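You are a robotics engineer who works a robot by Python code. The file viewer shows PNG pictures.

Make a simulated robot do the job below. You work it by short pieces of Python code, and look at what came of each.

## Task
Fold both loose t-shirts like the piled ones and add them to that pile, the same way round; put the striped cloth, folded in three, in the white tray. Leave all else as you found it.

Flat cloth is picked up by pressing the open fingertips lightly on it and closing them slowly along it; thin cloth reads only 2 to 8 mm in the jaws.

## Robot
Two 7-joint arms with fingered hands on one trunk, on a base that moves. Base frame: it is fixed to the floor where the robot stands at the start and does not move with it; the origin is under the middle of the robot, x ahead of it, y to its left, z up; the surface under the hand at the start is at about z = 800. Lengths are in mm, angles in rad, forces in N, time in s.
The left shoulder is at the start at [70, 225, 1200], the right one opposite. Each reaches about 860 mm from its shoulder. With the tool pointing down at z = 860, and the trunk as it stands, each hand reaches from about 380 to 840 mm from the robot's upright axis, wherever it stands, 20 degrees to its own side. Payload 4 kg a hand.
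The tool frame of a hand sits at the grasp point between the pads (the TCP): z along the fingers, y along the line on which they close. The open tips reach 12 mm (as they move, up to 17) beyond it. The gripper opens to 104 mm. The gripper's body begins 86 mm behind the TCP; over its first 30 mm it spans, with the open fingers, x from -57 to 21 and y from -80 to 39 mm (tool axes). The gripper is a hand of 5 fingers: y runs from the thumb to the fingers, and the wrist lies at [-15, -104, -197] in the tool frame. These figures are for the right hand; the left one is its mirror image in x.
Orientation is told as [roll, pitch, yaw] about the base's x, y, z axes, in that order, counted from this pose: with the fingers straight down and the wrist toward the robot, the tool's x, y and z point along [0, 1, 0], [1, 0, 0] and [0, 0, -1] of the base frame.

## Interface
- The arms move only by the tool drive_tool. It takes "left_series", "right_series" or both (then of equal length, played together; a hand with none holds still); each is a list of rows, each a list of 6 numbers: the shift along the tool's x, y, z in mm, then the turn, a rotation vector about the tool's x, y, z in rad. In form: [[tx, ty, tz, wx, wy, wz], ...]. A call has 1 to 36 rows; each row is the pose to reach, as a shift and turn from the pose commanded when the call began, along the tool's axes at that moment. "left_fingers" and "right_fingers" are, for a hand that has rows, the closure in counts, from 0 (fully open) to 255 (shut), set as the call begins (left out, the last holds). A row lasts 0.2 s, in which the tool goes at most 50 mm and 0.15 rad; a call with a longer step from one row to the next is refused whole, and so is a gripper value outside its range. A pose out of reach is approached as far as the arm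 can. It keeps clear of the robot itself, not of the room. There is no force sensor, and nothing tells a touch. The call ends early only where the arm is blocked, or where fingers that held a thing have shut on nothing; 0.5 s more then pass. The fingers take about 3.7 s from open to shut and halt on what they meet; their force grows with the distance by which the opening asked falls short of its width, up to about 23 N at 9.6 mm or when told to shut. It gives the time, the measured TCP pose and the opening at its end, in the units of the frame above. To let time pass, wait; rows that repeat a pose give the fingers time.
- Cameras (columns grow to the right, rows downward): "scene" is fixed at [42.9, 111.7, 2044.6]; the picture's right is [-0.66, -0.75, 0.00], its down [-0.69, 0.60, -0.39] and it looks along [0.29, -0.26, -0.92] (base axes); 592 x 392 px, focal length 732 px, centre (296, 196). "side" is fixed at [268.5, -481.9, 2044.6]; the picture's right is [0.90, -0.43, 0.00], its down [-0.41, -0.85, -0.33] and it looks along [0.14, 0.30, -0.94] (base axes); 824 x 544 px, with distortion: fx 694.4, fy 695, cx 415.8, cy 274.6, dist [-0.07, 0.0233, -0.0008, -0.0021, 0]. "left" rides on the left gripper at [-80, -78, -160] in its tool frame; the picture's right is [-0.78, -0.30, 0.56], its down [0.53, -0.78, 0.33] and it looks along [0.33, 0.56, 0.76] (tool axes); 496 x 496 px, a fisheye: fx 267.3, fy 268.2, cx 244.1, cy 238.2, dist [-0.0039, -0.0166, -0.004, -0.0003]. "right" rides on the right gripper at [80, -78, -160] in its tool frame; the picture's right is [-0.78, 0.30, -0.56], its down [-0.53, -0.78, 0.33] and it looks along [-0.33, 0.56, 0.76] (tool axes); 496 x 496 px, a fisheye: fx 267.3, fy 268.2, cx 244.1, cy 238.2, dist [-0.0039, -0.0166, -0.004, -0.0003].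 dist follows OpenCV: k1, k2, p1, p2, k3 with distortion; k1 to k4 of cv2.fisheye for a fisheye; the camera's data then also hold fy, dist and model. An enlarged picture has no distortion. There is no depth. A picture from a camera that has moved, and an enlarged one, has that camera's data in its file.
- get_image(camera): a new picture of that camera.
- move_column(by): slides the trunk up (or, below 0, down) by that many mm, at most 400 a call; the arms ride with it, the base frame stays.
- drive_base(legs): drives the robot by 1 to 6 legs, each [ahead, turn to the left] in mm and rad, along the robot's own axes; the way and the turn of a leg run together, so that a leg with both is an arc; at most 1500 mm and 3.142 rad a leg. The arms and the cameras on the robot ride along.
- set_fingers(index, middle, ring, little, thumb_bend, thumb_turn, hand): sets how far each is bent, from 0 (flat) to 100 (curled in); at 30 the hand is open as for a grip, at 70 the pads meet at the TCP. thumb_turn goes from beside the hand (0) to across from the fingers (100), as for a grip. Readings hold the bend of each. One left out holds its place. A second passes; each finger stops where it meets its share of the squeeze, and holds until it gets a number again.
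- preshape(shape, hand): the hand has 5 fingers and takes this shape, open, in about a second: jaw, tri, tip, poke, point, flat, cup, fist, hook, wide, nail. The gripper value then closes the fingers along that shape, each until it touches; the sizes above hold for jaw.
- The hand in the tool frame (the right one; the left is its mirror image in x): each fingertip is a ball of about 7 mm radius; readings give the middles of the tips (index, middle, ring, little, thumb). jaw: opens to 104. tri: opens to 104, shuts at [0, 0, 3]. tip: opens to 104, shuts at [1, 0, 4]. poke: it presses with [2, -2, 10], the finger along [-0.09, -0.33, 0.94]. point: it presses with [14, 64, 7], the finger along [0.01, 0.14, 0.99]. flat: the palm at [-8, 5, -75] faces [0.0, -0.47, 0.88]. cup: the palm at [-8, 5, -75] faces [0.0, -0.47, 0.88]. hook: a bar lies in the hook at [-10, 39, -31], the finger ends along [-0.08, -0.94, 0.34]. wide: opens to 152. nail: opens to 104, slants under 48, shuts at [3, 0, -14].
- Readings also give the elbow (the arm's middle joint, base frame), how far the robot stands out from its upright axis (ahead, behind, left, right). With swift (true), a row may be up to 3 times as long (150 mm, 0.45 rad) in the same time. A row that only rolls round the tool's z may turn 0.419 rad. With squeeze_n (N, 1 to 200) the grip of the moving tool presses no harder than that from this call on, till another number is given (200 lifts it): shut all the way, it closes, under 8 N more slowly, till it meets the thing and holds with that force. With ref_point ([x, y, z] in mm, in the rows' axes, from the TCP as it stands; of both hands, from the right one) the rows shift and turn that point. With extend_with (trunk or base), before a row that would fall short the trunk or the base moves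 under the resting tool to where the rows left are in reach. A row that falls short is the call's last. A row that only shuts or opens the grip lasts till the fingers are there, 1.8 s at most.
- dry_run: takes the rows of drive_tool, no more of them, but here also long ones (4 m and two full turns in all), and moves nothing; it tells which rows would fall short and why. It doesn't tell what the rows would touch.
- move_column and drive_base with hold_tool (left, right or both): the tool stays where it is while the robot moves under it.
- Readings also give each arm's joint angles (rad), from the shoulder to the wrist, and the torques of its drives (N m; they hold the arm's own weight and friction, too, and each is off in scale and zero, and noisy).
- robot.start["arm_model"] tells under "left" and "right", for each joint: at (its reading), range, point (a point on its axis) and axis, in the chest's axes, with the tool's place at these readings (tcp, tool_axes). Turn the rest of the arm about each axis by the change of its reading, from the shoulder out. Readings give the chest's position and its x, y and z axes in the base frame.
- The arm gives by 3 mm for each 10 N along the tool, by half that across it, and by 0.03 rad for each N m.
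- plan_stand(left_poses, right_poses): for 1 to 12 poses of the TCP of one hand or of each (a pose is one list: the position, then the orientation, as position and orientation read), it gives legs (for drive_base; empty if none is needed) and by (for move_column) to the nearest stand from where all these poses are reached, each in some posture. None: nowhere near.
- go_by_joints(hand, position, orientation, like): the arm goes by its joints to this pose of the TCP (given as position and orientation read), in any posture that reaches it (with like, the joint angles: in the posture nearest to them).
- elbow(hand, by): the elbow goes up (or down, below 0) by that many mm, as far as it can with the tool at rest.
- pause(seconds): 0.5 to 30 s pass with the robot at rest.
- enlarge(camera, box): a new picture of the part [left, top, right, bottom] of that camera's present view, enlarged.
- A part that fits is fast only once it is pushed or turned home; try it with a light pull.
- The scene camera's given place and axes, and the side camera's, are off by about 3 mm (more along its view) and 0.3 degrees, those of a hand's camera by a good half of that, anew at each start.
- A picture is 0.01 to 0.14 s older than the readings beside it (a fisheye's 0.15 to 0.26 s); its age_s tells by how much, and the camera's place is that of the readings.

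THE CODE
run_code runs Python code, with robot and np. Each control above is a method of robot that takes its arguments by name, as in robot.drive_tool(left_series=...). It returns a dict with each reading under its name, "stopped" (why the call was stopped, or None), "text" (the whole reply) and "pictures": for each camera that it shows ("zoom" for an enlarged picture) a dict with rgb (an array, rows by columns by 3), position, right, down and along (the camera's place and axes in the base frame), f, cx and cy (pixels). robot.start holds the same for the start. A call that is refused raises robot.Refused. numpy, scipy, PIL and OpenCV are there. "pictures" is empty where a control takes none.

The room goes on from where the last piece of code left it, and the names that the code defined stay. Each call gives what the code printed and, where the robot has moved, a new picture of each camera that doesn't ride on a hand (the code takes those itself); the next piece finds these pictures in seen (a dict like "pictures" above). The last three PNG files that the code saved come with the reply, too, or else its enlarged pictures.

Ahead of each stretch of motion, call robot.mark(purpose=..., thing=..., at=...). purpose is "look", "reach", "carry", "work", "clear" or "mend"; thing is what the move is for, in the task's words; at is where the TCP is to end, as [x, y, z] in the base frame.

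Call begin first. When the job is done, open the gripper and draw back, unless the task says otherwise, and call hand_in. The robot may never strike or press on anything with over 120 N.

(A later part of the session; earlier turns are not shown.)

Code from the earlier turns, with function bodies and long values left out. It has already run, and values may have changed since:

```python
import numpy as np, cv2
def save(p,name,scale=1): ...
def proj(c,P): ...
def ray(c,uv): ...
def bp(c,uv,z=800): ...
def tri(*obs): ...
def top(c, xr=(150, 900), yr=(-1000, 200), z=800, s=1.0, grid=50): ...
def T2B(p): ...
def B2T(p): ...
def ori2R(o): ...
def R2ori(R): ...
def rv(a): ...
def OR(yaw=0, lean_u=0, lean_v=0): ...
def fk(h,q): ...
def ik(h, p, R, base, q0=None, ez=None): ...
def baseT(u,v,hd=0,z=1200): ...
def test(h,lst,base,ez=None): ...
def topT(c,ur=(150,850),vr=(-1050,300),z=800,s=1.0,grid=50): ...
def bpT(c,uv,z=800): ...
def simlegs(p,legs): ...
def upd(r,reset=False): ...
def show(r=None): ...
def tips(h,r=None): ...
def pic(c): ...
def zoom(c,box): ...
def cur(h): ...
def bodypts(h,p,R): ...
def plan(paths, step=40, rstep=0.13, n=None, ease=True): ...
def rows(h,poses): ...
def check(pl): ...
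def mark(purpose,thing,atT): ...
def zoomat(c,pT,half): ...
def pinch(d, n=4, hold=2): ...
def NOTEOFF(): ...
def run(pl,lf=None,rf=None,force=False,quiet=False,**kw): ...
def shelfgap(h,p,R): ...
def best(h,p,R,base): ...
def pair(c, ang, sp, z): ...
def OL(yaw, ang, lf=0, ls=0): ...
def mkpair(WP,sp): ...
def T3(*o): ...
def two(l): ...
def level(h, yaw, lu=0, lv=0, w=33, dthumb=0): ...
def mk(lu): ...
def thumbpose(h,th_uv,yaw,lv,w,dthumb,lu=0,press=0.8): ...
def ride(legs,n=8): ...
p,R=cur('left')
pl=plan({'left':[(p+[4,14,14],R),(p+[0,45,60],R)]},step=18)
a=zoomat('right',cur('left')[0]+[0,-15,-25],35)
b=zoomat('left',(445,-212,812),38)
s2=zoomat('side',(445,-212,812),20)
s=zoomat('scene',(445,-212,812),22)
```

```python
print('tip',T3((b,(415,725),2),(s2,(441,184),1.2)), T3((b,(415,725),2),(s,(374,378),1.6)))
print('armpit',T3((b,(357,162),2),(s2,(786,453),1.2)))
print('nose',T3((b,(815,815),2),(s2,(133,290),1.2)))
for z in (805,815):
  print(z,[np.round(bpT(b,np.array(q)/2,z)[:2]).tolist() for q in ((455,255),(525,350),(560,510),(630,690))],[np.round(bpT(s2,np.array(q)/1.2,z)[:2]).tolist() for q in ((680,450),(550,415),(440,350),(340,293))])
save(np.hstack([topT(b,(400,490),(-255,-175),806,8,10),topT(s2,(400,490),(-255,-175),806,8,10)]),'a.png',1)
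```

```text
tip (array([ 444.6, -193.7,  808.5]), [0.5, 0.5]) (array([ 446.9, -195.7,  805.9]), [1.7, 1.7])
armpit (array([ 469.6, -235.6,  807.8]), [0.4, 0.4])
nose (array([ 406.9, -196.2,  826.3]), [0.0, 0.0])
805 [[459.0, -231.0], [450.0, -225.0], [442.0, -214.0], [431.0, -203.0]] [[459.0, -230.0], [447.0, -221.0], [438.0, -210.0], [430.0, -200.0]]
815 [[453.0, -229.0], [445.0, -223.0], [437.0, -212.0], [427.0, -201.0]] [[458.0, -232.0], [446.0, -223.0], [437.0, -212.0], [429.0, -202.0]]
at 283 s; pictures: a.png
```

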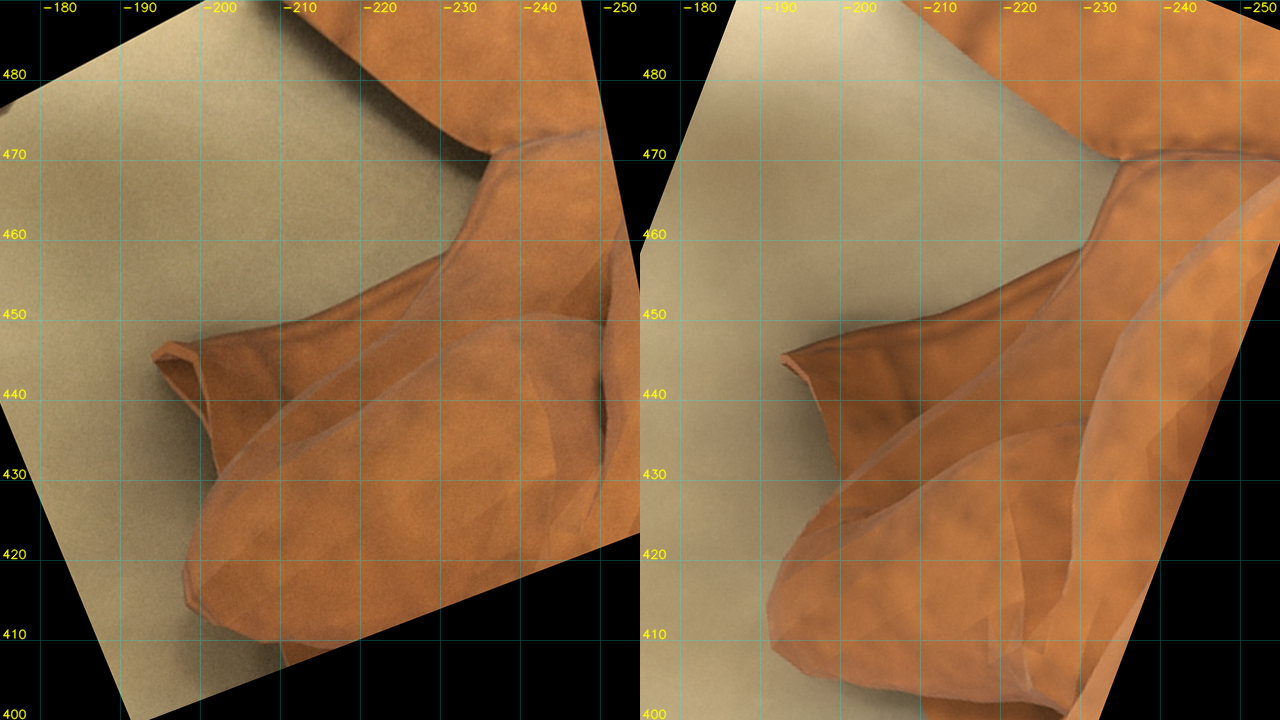

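```python
g,R=thumbpose('left',(418,-211),6,0,30,1.5,press=0.3)
print(g)
P={'left':[(g+[22,22,32],OR(-10,0,0)),(g+[23,6,10],R),(g+[15,3,6.5],R),(g+[2,0,6],R),(g,R)]}
pl=plan(P,step=12)
if check(pl):
    mark('mend','orange t-shirt: hem corner',g)
    run(pl,lf=180)
    print(np.round(tips('left'),1).tolist())
    b=zoomat('left',g,60); save(b['rgb'],'a.png',2)
    s2=zoomat('side',g,25); save(s2['rgb'],'b.png',1.1)
```

```text
[ 439.90468479 -208.69772486  812.49182386]
left 11 rows; shelf gap 153
every row is in reach
t 285.8 stopped None base [ -35. -395.] -0.011 chest z 1200.3
left [ 439.5 -208.7  813.7] dev [-0.4  0.   1.2] w 28.7 el [ 251.   71. 1129.] q [ 1.28  0.87 -1.88  2.09  0.44 -1.21  1.68]
right [ 349.2 -624.8  895.4] dev [-0.8  0.2  0.4] w 62.8 el [  57. -948. 1180.] q [ 0.7   1.53 -1.24  2.3   1.15 -0.32  0.2 ]
[[461.9, -212.5, 809.1], [460.6, -195.4, 809.9], [459.2, -178.8, 813.7], [459.7, -163.2, 825.6], [417.5, -211.9, 811.0]]
at 286 s; pictures: scene, side, a.png, b.png
```

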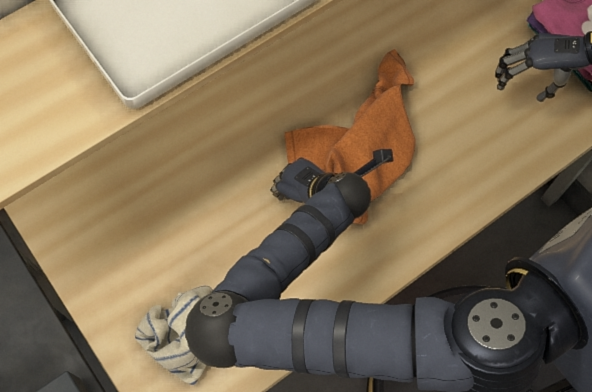

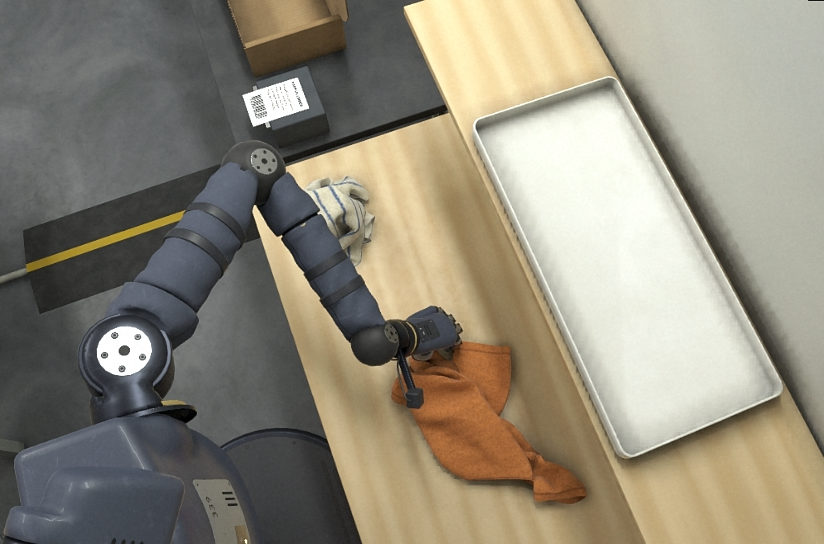

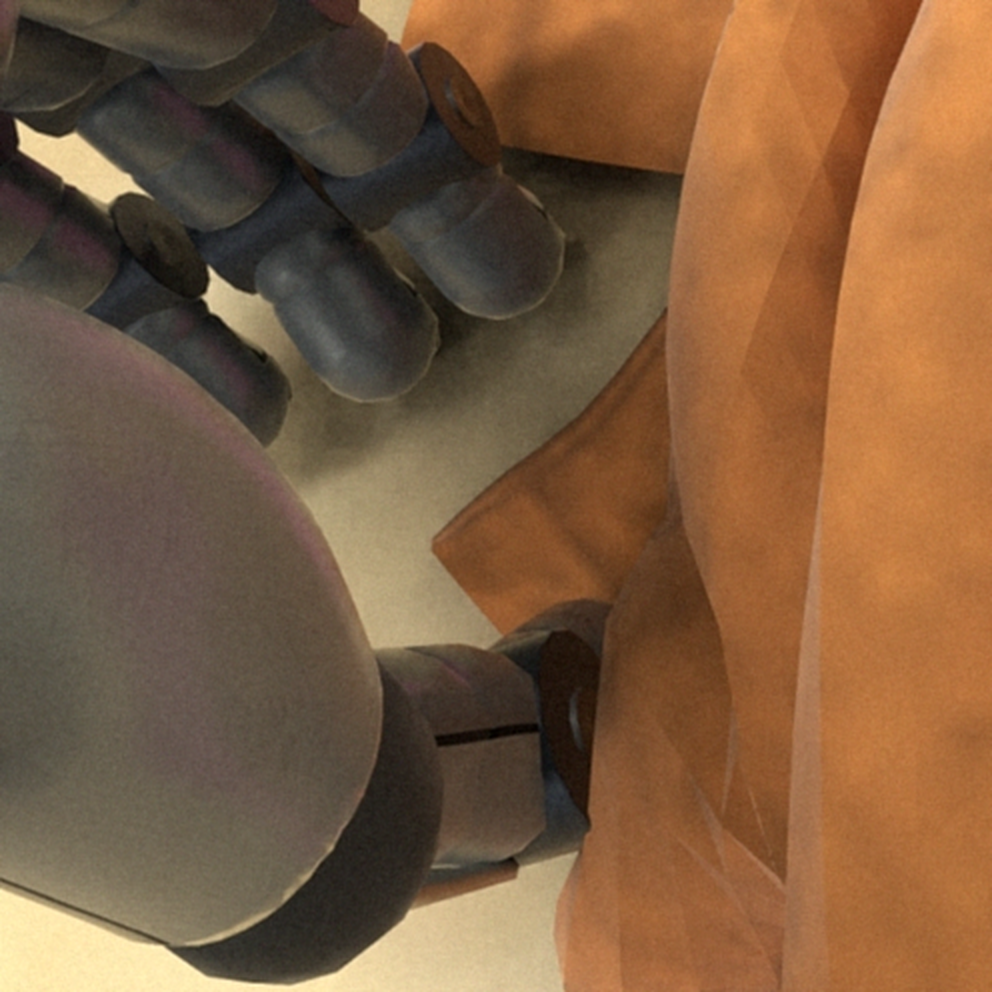

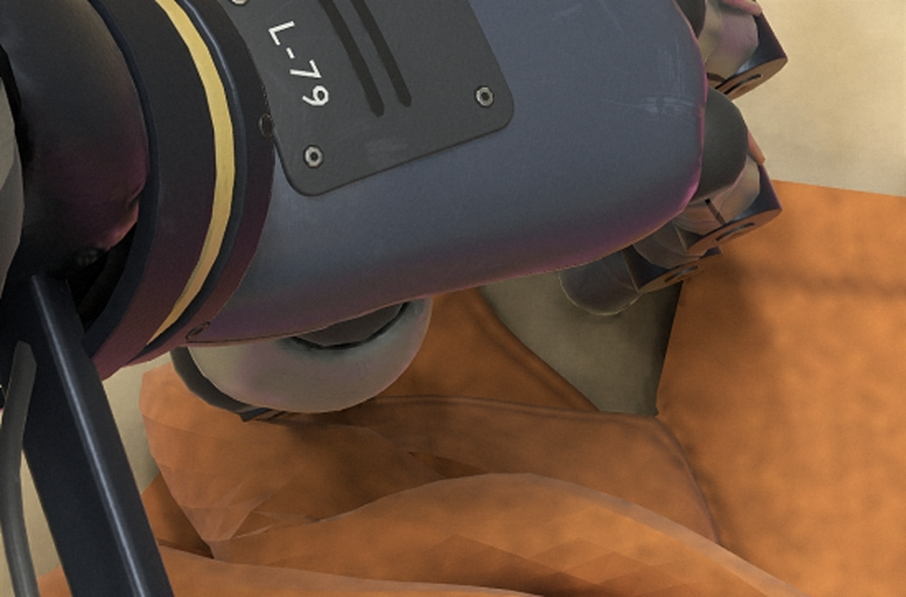

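```python
print([np.round(bpT(b,np.array(q)/2,805)[:2]).tolist() for q in ((433,546),(500,635),(570,425),(665,312))])
save(topT(b,(390,480),(-250,-170),805,9,10),'a.png',1)
```

```text
[[438.0, -195.0], [427.0, -200.0], [444.0, -213.0], [450.0, -227.0]]
at 286 s; pictures: a.png
```

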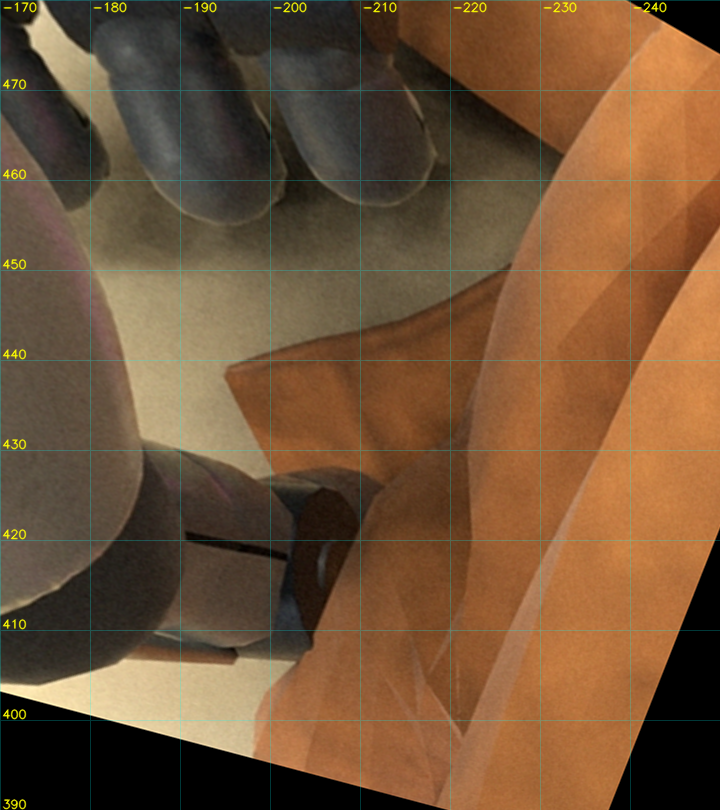

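```python
p,R=cur('left')
g2=p+[-9,-6,0]
pl={'left':[(p+[0,0,5],R),(p+[-3,-2,8],R),(p+[-7,-5,8],R),(g2+[0,0,4],R),(g2,R)]}
run(pl,lf=160,quiet=True)
b=zoomat('left',g2,60); save(topT(b,(380,480),(-260,-170),805,8,10),'a.png',1)
print(np.round(tips('left'),1).tolist())
```

```text
[[456.8, -218.5, 810.6], [455.7, -201.1, 810.0], [455.0, -184.5, 813.2], [455.8, -169.6, 825.3], [403.3, -216.8, 811.4]]
at 287 s; pictures: scene, side, a.png
```

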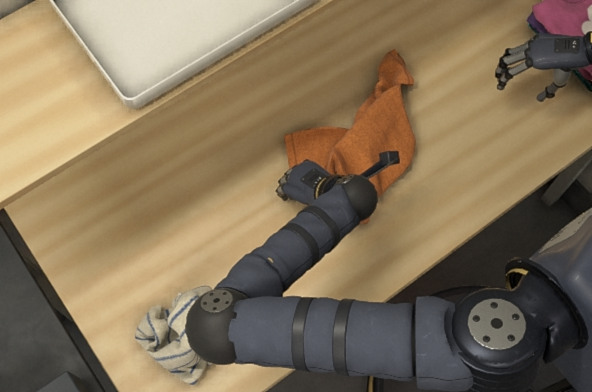

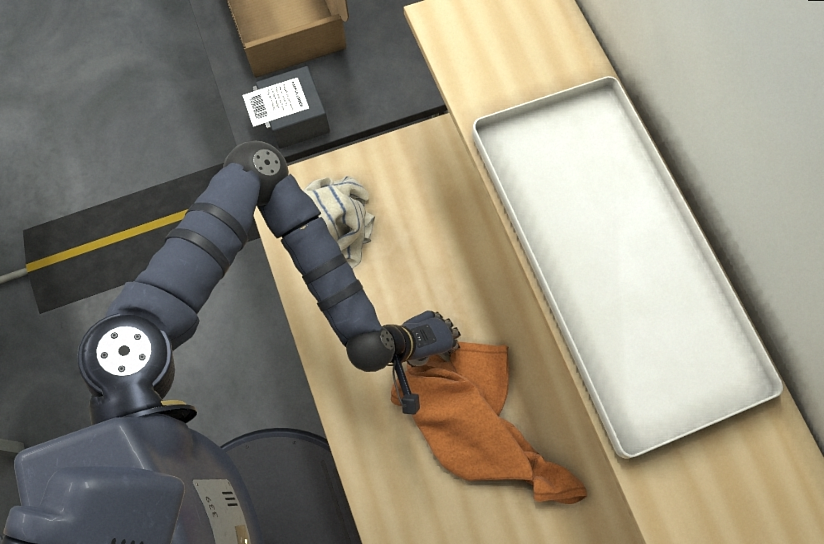

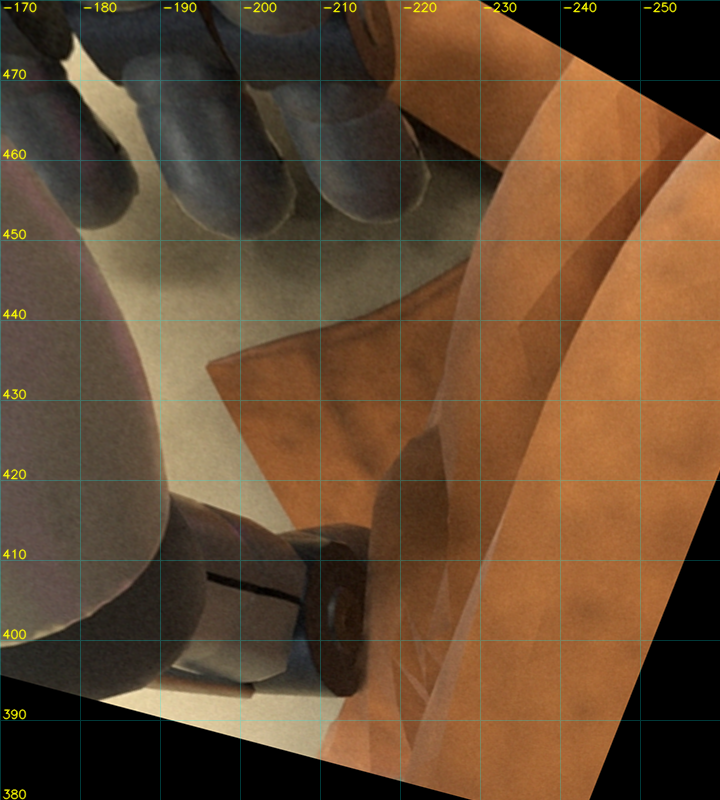

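```python
pinch({'left':(-4,0,0)},n=4,hold=3)
p,R=cur('left')
pl=plan({'left':[(p+[3,10,16],R),(p+[0,40,60],OR(-8,0,0))]},step=18)
mark('work','orange t-shirt: spread it out',(430,-200,1130))
run(pl)
b=zoomat('left',cur('left')[0]+[0,-15,-25],95); save(b['rgb'],'a.png',2)
a=zoomat('right',cur('left')[0]+[0,-15,-25],35); save(a['rgb'],'b.png',2)
```

```text
t 289.0 stopped None base [ -35. -395.] -0.011 chest z 1200.4
left [ 426.2 -215.   814.1] dev [-0.7 -0.3  1.6] w 0.0 el [ 252.   69. 1128.] q [ 1.28  0.87 -1.9   2.13  0.42 -1.24  1.72]
right [ 349.2 -624.9  895.4] dev [-0.8  0.1  0.4] w 62.8 el [  57. -948. 1180.] q [ 0.7   1.53 -1.24  2.3   1.15 -0.32  0.2 ]
t 290.6 stopped None base [ -35. -395.] -0.011 chest z 1200.4
left [ 425.9 -174.8  873.2] dev [-1.  -0.1  0.7] w 0.0 el [ 197.  119. 1172.] q [ 1.43  1.11 -1.9   2.23  0.57 -1.01  1.33]
right [ 349.3 -624.7  895.4] dev [-0.7  0.3  0.4] w 62.8 el [  57. -948. 1180.] q [ 0.7   1.53 -1.24  2.3   1.15 -0.32  0.2 ]
at 291 s; pictures: scene, side, a.png, b.png
```

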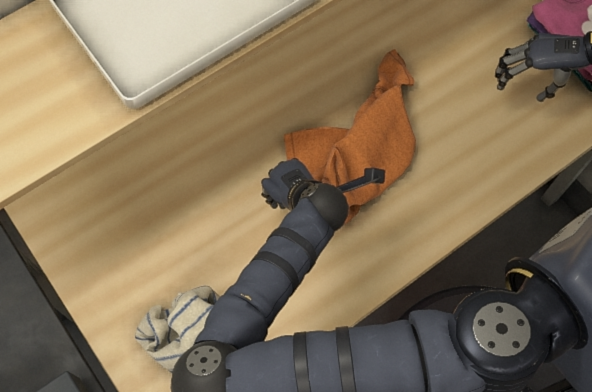

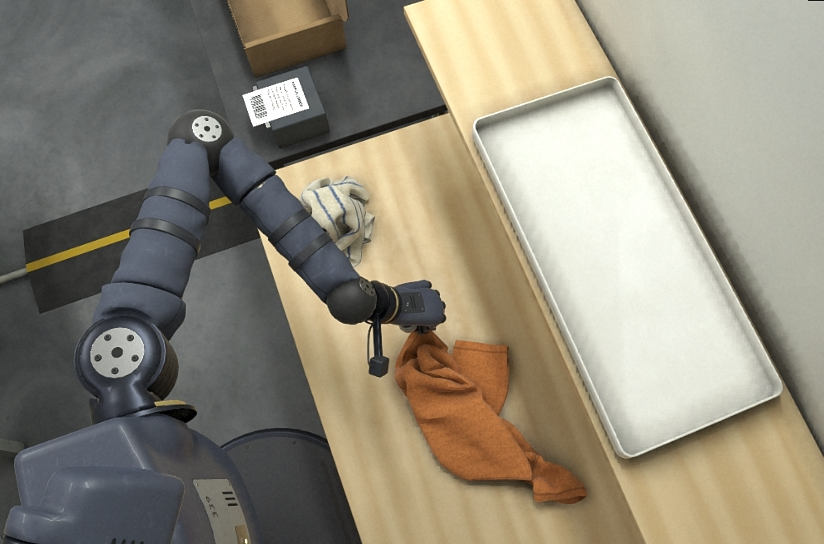

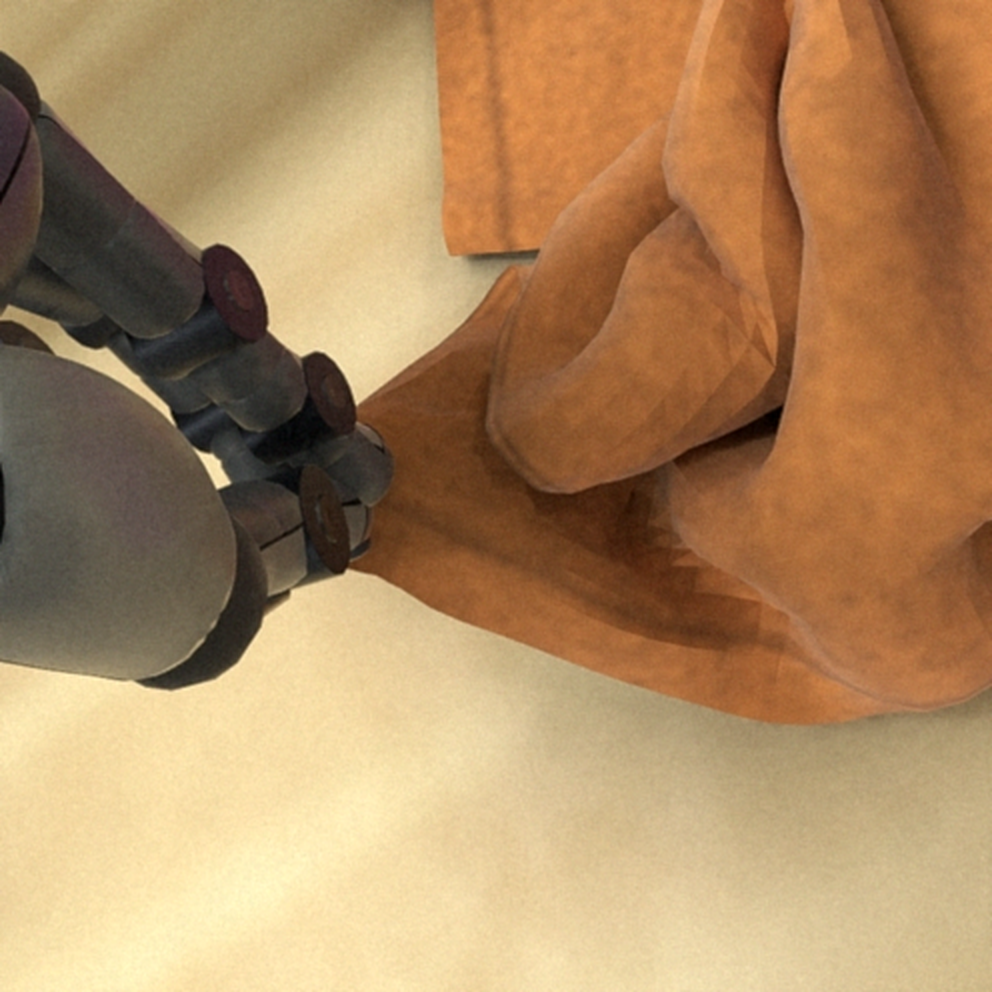

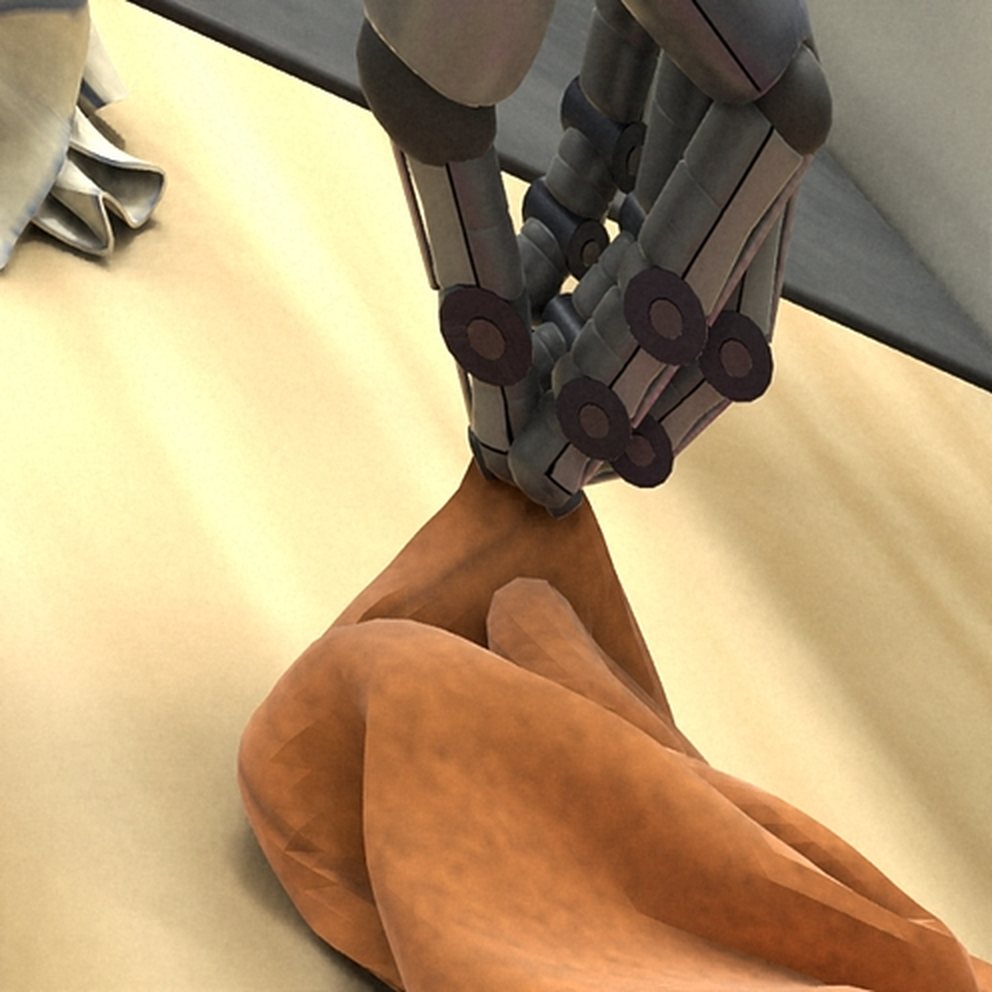

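```python
P={'left':[((430,-190,980),OR(-20,6,-5)),((430,-250,1100),OR(-32,15,-10)),((425,-300,1190),OR(-40,22,-15))],
   'right':[((352,-620,896),OR(41,5,14)),((360,-610,900),OR(42,8,15)),((370,-600,905),OR(43,10,16))]}
pl=plan(P,step=36)
if check(pl):
    run(pl)
    a=zoomat('right',(430,-300,900),95); save(a['rgb'],'a.png',2)
    b=zoomat('left',(440,-300,870),90); save(b['rgb'],'b.png',2)
    s2=zoomat('side',(440,-300,900),80); save(s2['rgb'],'c.png',1.3)
```

```text
left 12 rows; shelf gap 63
right 12 rows; shelf gap 196
hand gap 344
every row is in reach
t 293.4 stopped None base [ -35. -395.] -0.011 chest z 1200.4
left [ 424.7 -300.  1190.8] dev [-0.3 -0.   0.8] w 0.0 el [ 191.  113. 1274.] q [ 2.01  1.08 -1.57  2.35  1.21 -0.85  0.84]
right [ 369.1 -599.7  905.6] dev [-0.9  0.3  0.6] w 62.8 el [  72. -944. 1162.] q [ 0.7   1.46 -1.21  2.29  0.99 -0.3   0.29]
at 295 s; pictures: scene, side, a.png, b.png, c.png
```

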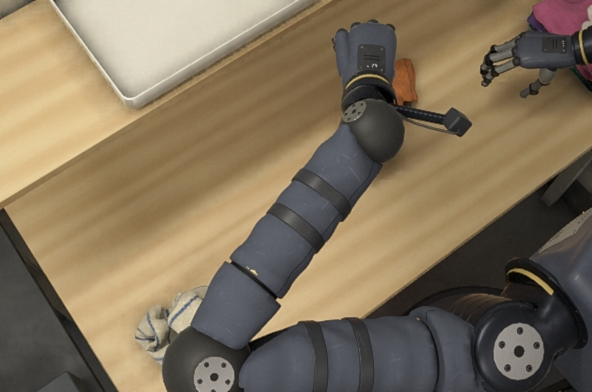

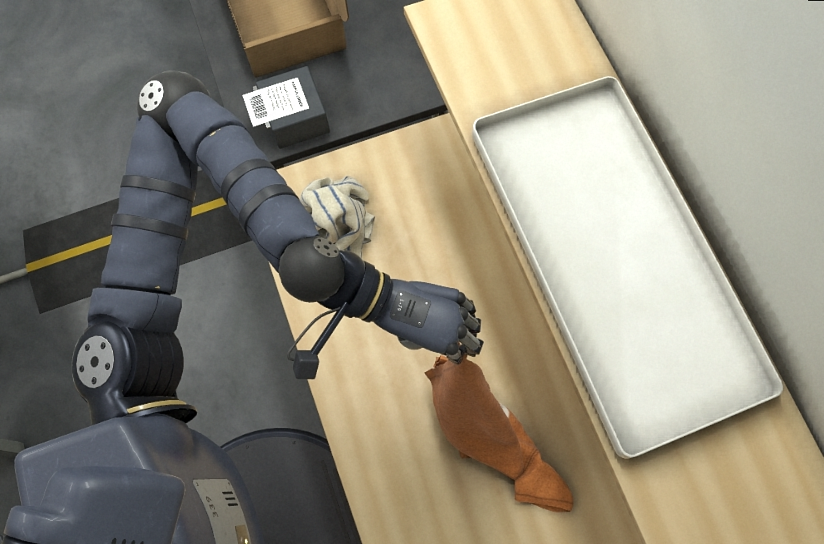

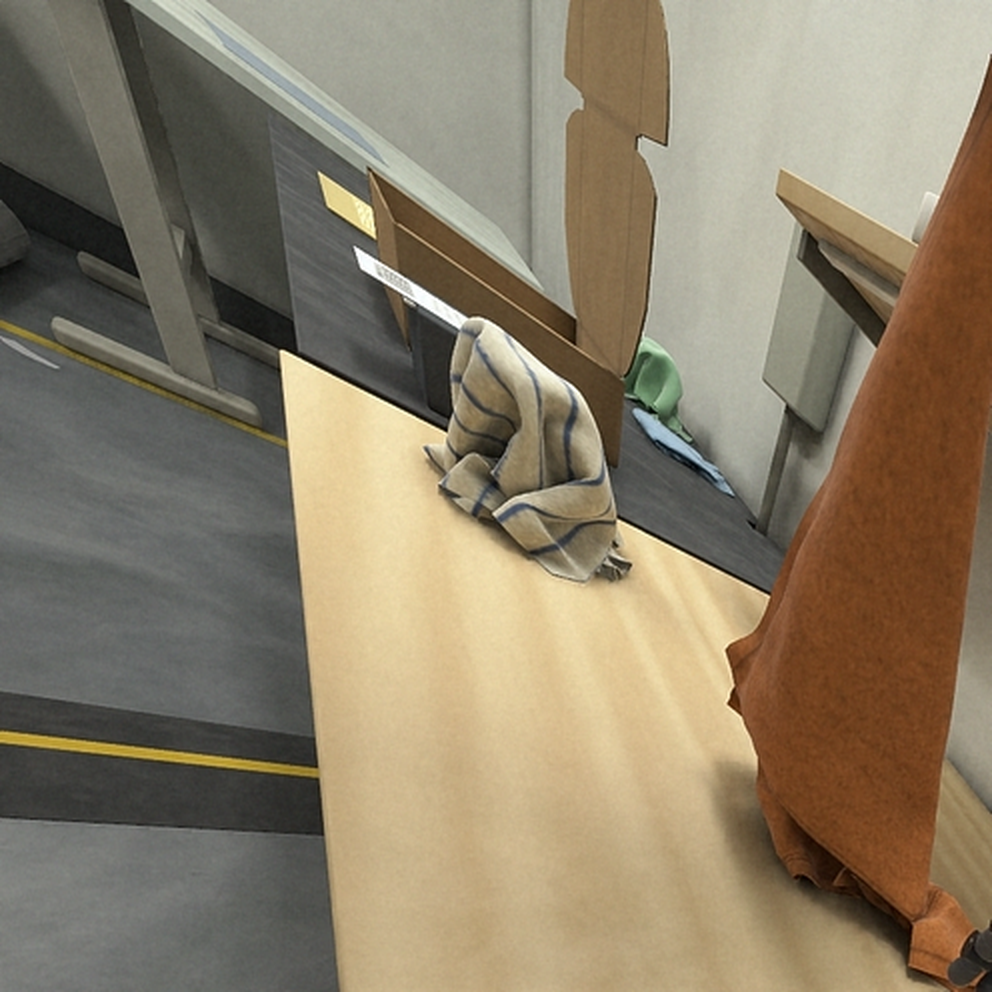

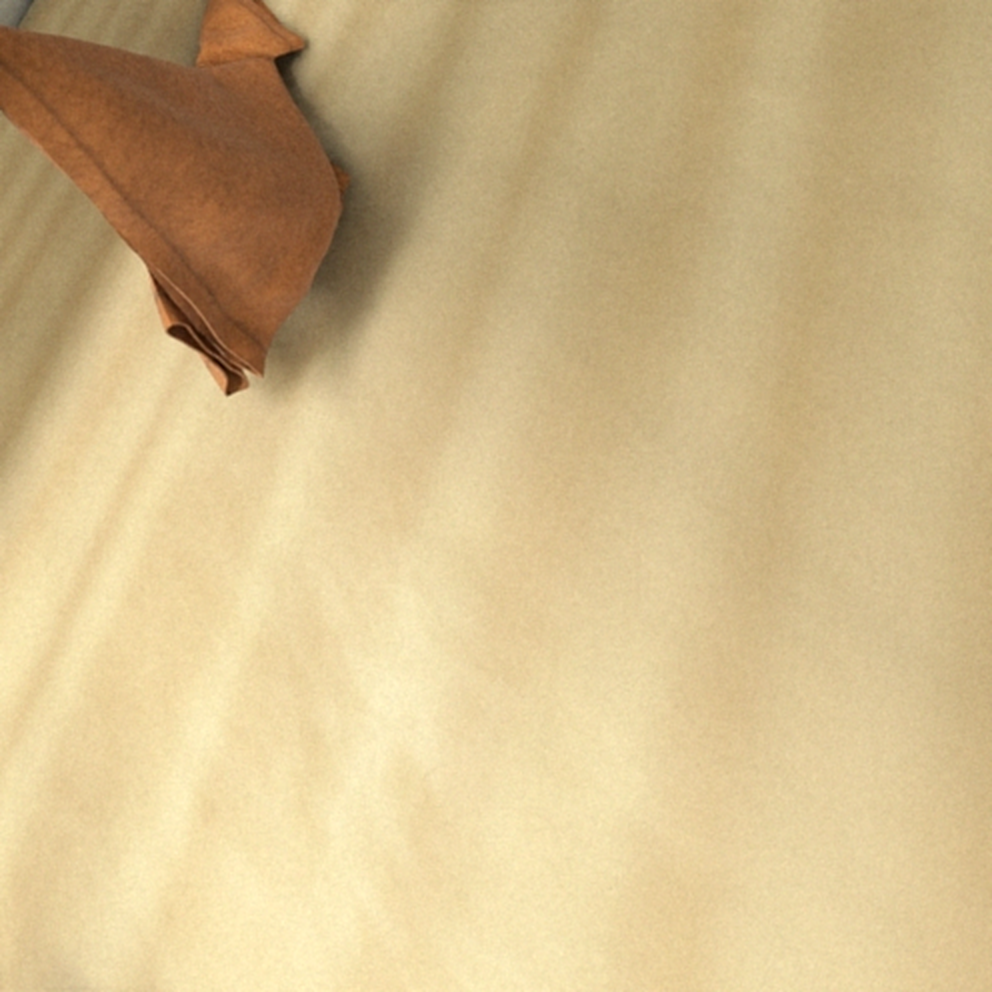

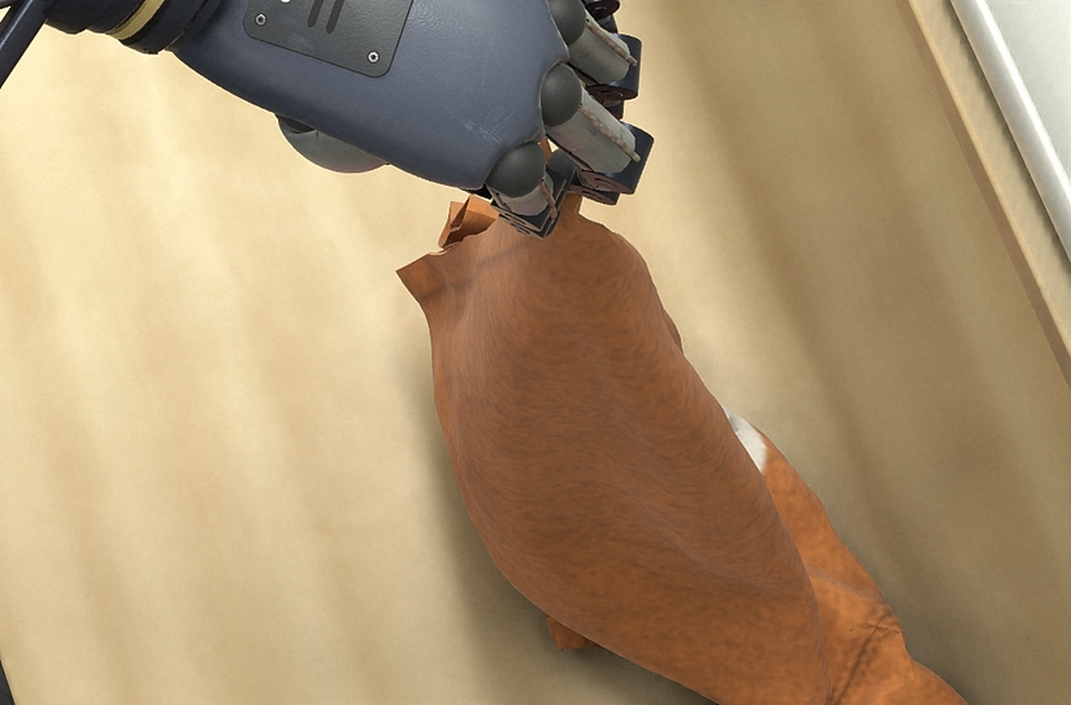

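```python
print('K2',T3((b,(263,373),2),(s2,(396,270),1.3),(a,(727,647),2)))
print('cuff',T3((b,(229,394),2),(a,(729,702),2)))
b=zoomat('left',(400,-255,880),30); save(b['rgb'],'a.png',2)
s2=zoomat('side',(400,-255,880),25); save(s2['rgb'],'b.png',1.2)
a=zoomat('right',(400,-265,880),28); save(a['rgb'],'c.png',2)
```

```text
K2 (array([ 397.7, -254.2,  891.9]), [4.6, 5.4, 4.0])
cuff (array([ 419.7, -232.3,  842.8]), [5.2, 5.2])
at 296 s; pictures: a.png, b.png, c.png
```

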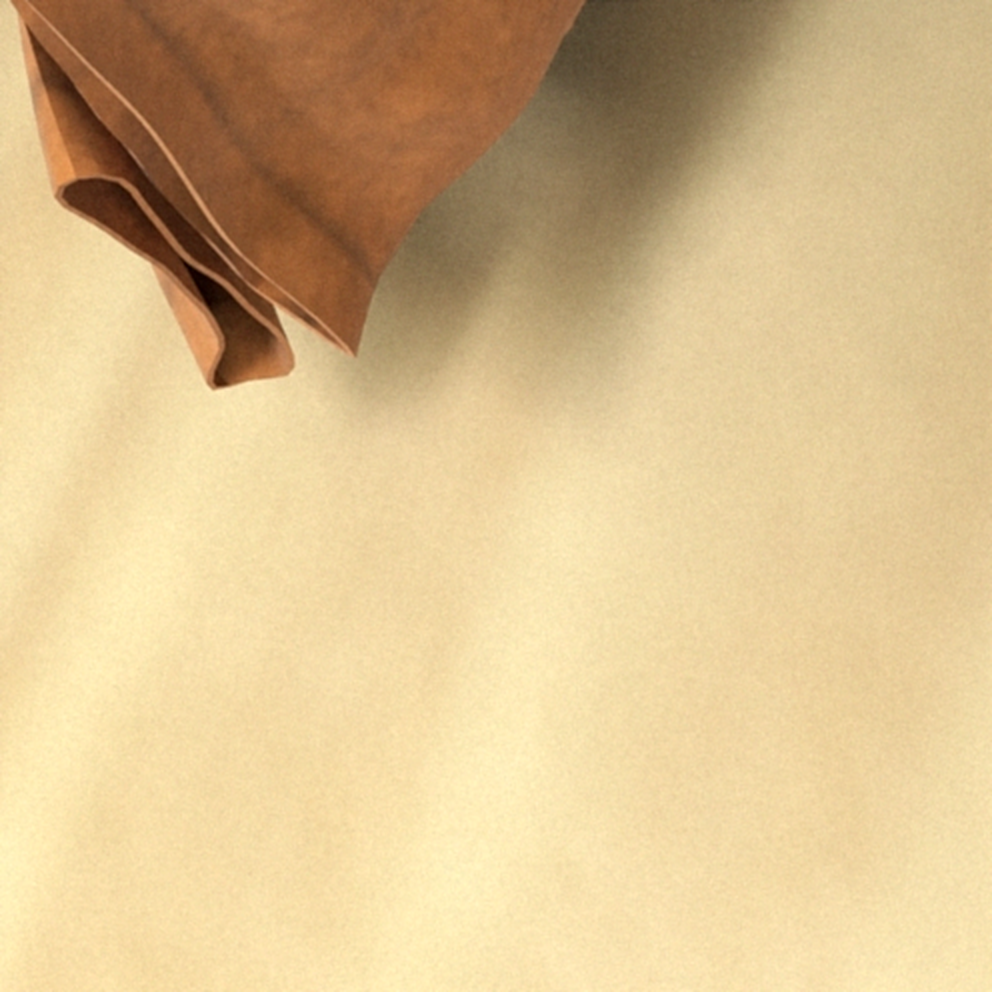

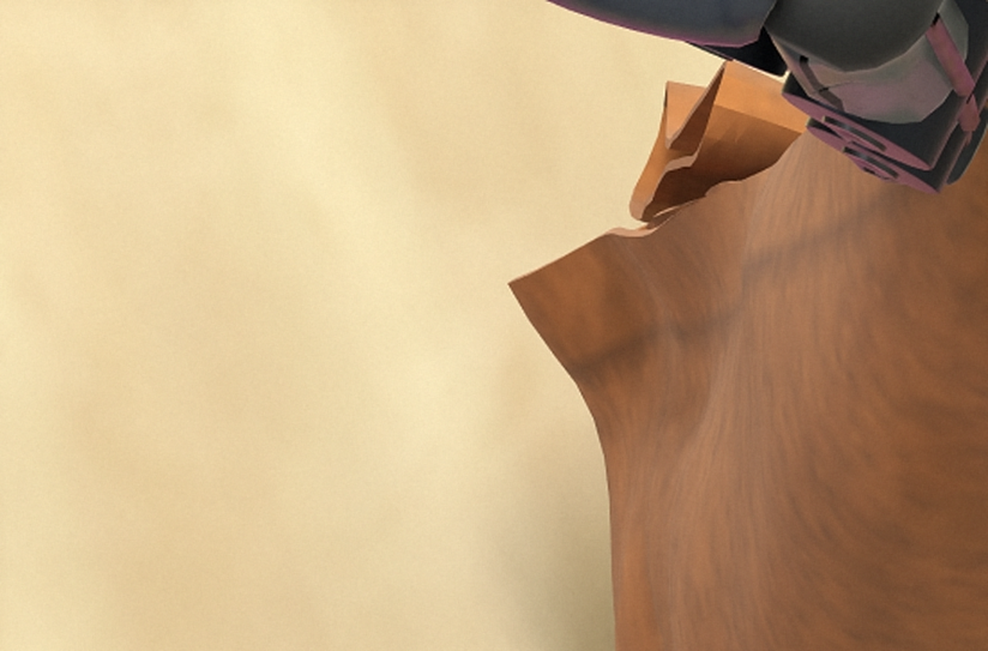

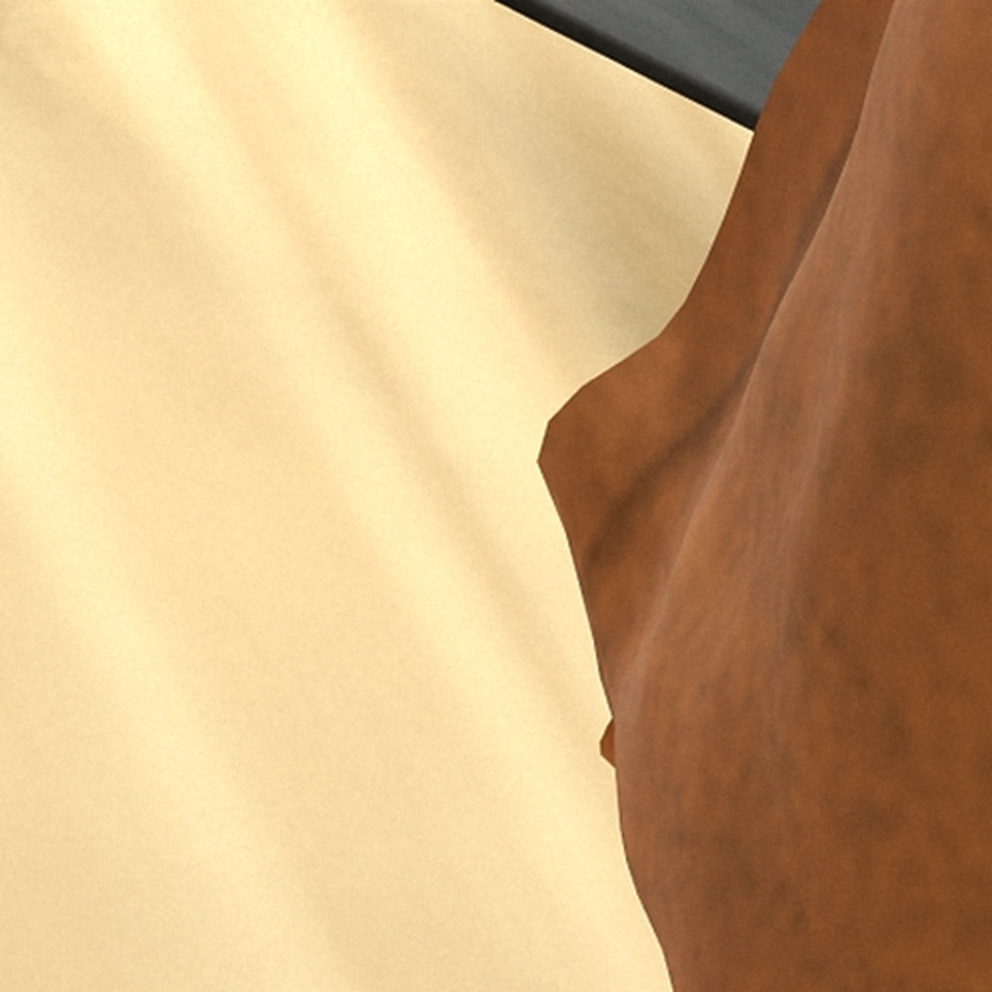

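```python
rr=robot.pause(seconds=1.5); upd(rr)
b=zoomat('left',(405,-265,890),30); save(b['rgb'],'a.png',2)
s2=zoomat('side',(400,-255,880),25); save(s2['rgb'],'b.png',1.2)
a=zoomat('right',(400,-265,880),28); save(a['rgb'],'c.png',2)
```

```text
at 298 s; pictures: scene, side, a.png, b.png, c.png
```

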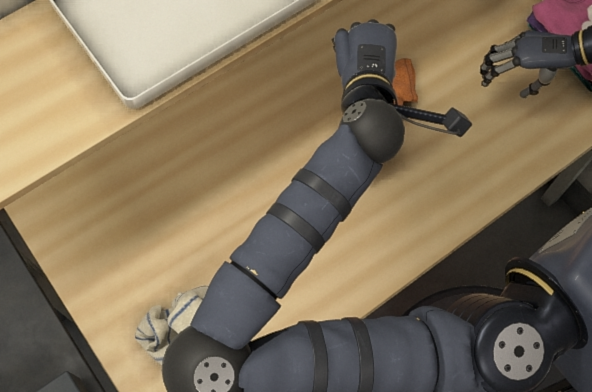

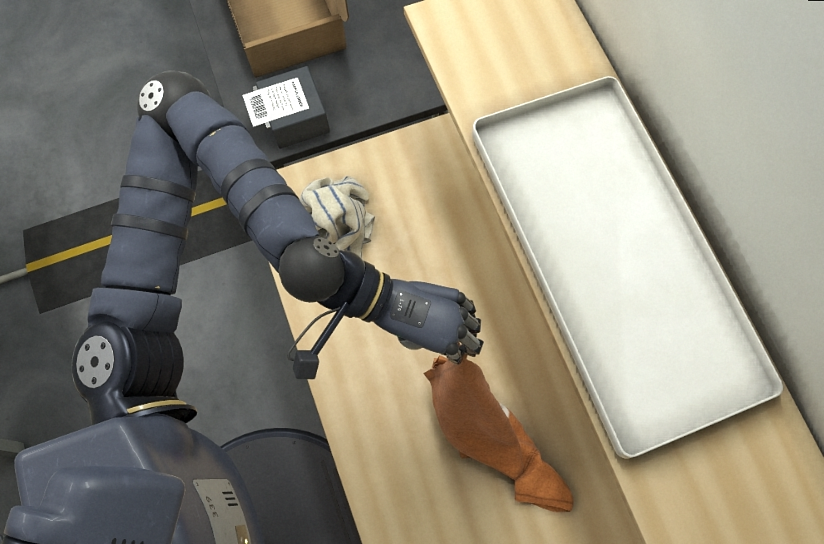

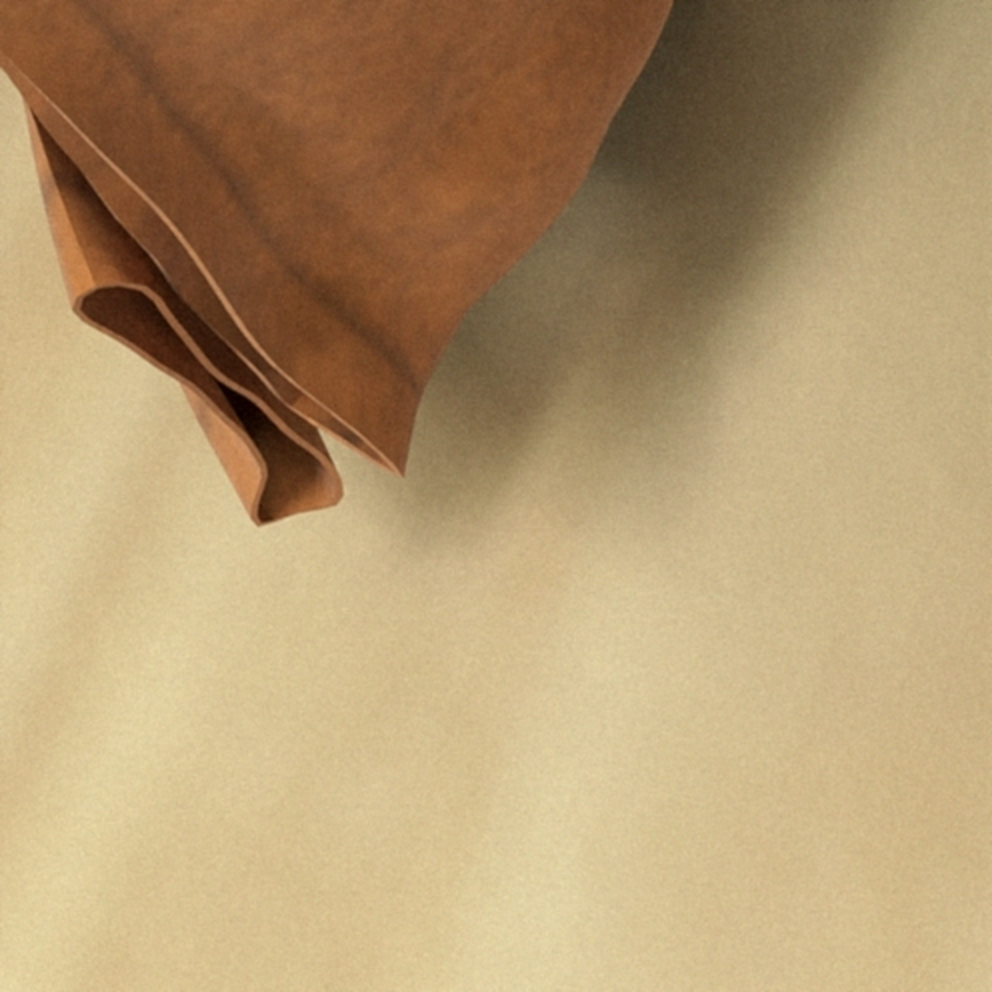

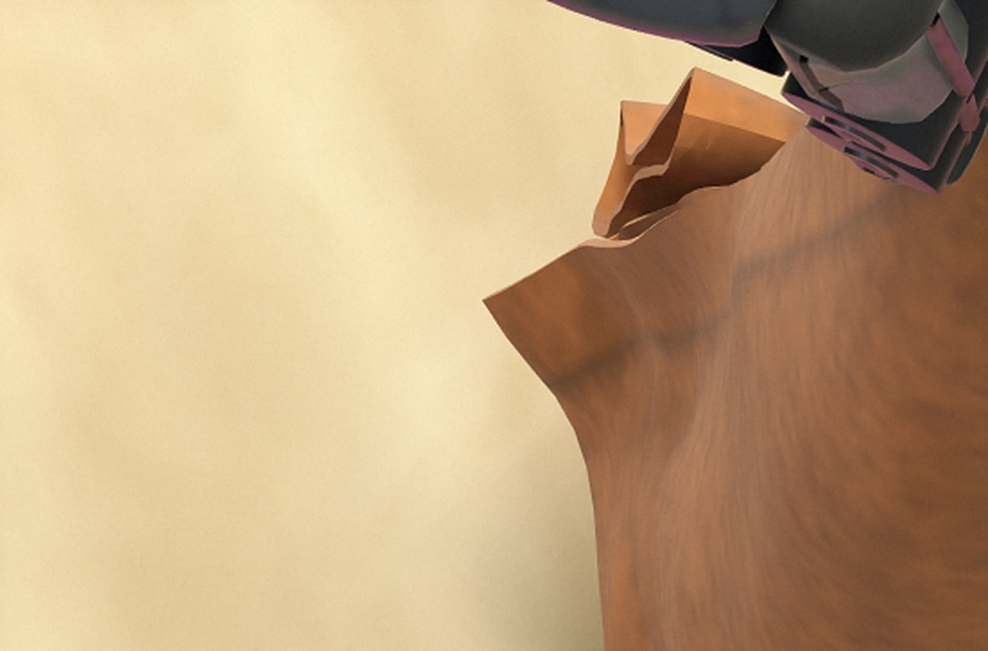

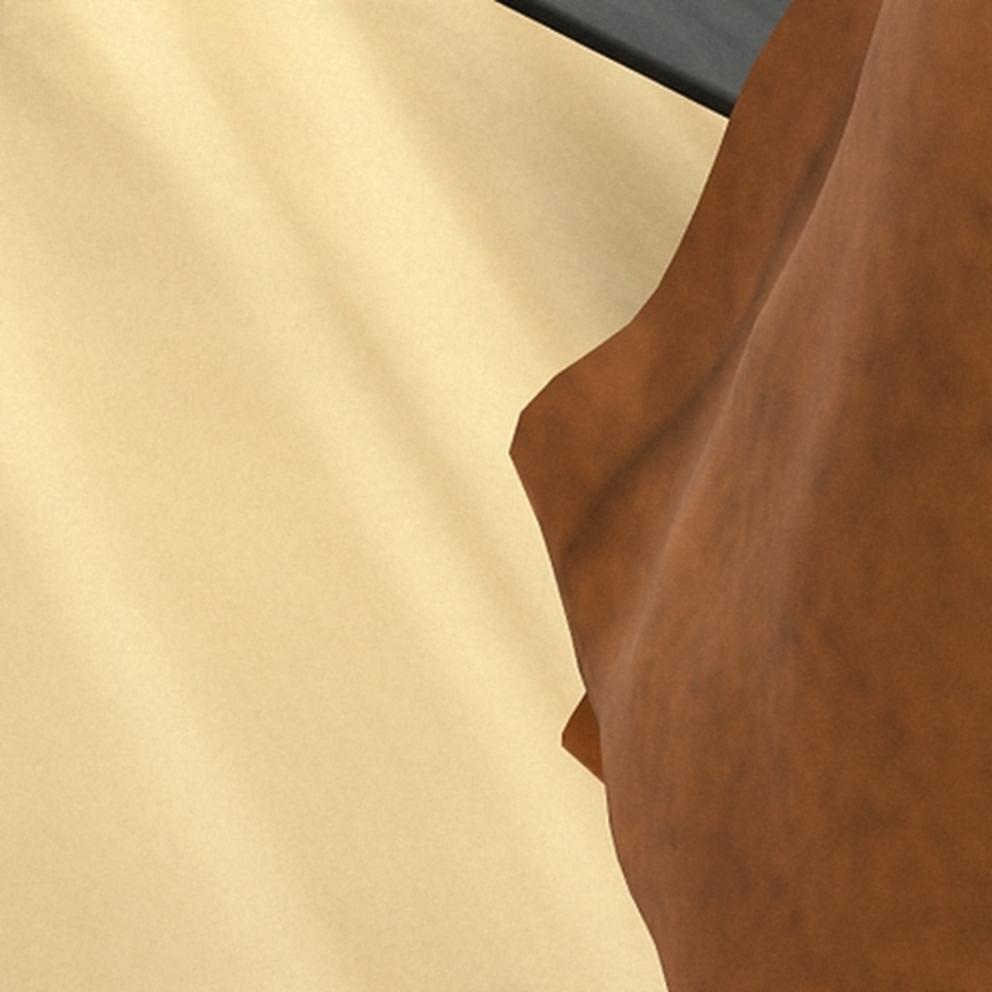

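```python
K=T3((b,(404,476),2),(s2,(483,299),1.2),(a,(510,452),2)); print('K2',K)
S=T3((b,(420,388),2),(s2,(553,392),1.2),(a,(562,567),2)); print('seam at stitch',S)
H=T3((b,(300,395),2),(s2,(585,243),1.2),(a,(555,378),2)); print('hem',H)
H2=T3((b,(250,335),2),(s2,(628,241),1.2),(a,(632,322),2)); print('hem2',H2)
S2=T3((b,(475,303),2),(s2,(587,465),1.2),(a,(586,690),2)); print('seam2',S2)
print('cuff low',T3((b,(342,495),2),(s2,(594,230),1.2),(a,(563,742),2)),T3((b,(259,525),2),(s2,(622,101),1.2)),T3((b,(75,310),2),(s2,(695,68),1.2)))
n=np.cross(H[0]-K[0],S[0]-K[0]); print(n/np.linalg.norm(n))
```

```text
K2 (array([ 399. , -252.7,  888.8]), [4.1, 1.5, 3.8])
seam at stitch (array([ 403.3, -265.6,  882.5]), [4.0, 1.1, 4.3])
hem (array([ 409.3, -251.7,  899.4]), [6.8, 4.1, 10.1])
hem2 (array([ 414.2, -255.2,  910.8]), [6.7, 3.4, 9.6])
seam2 (array([ 403.9, -278.9,  874.8]), [6.4, 5.0, 4.5])
cuff low (array([ 419.9, -241.6,  848.5]), [4.1, 1.0, 3.8]) (array([ 427.6, -230.2,  865. ]), [1.5, 1.5]) (array([ 429.5, -245. ,  945.9]), [1.3, 1.3])
[ 0.59516476  0.5040467  -0.62587205]
at 298 s; pictures: none, as the robot has not moved
```

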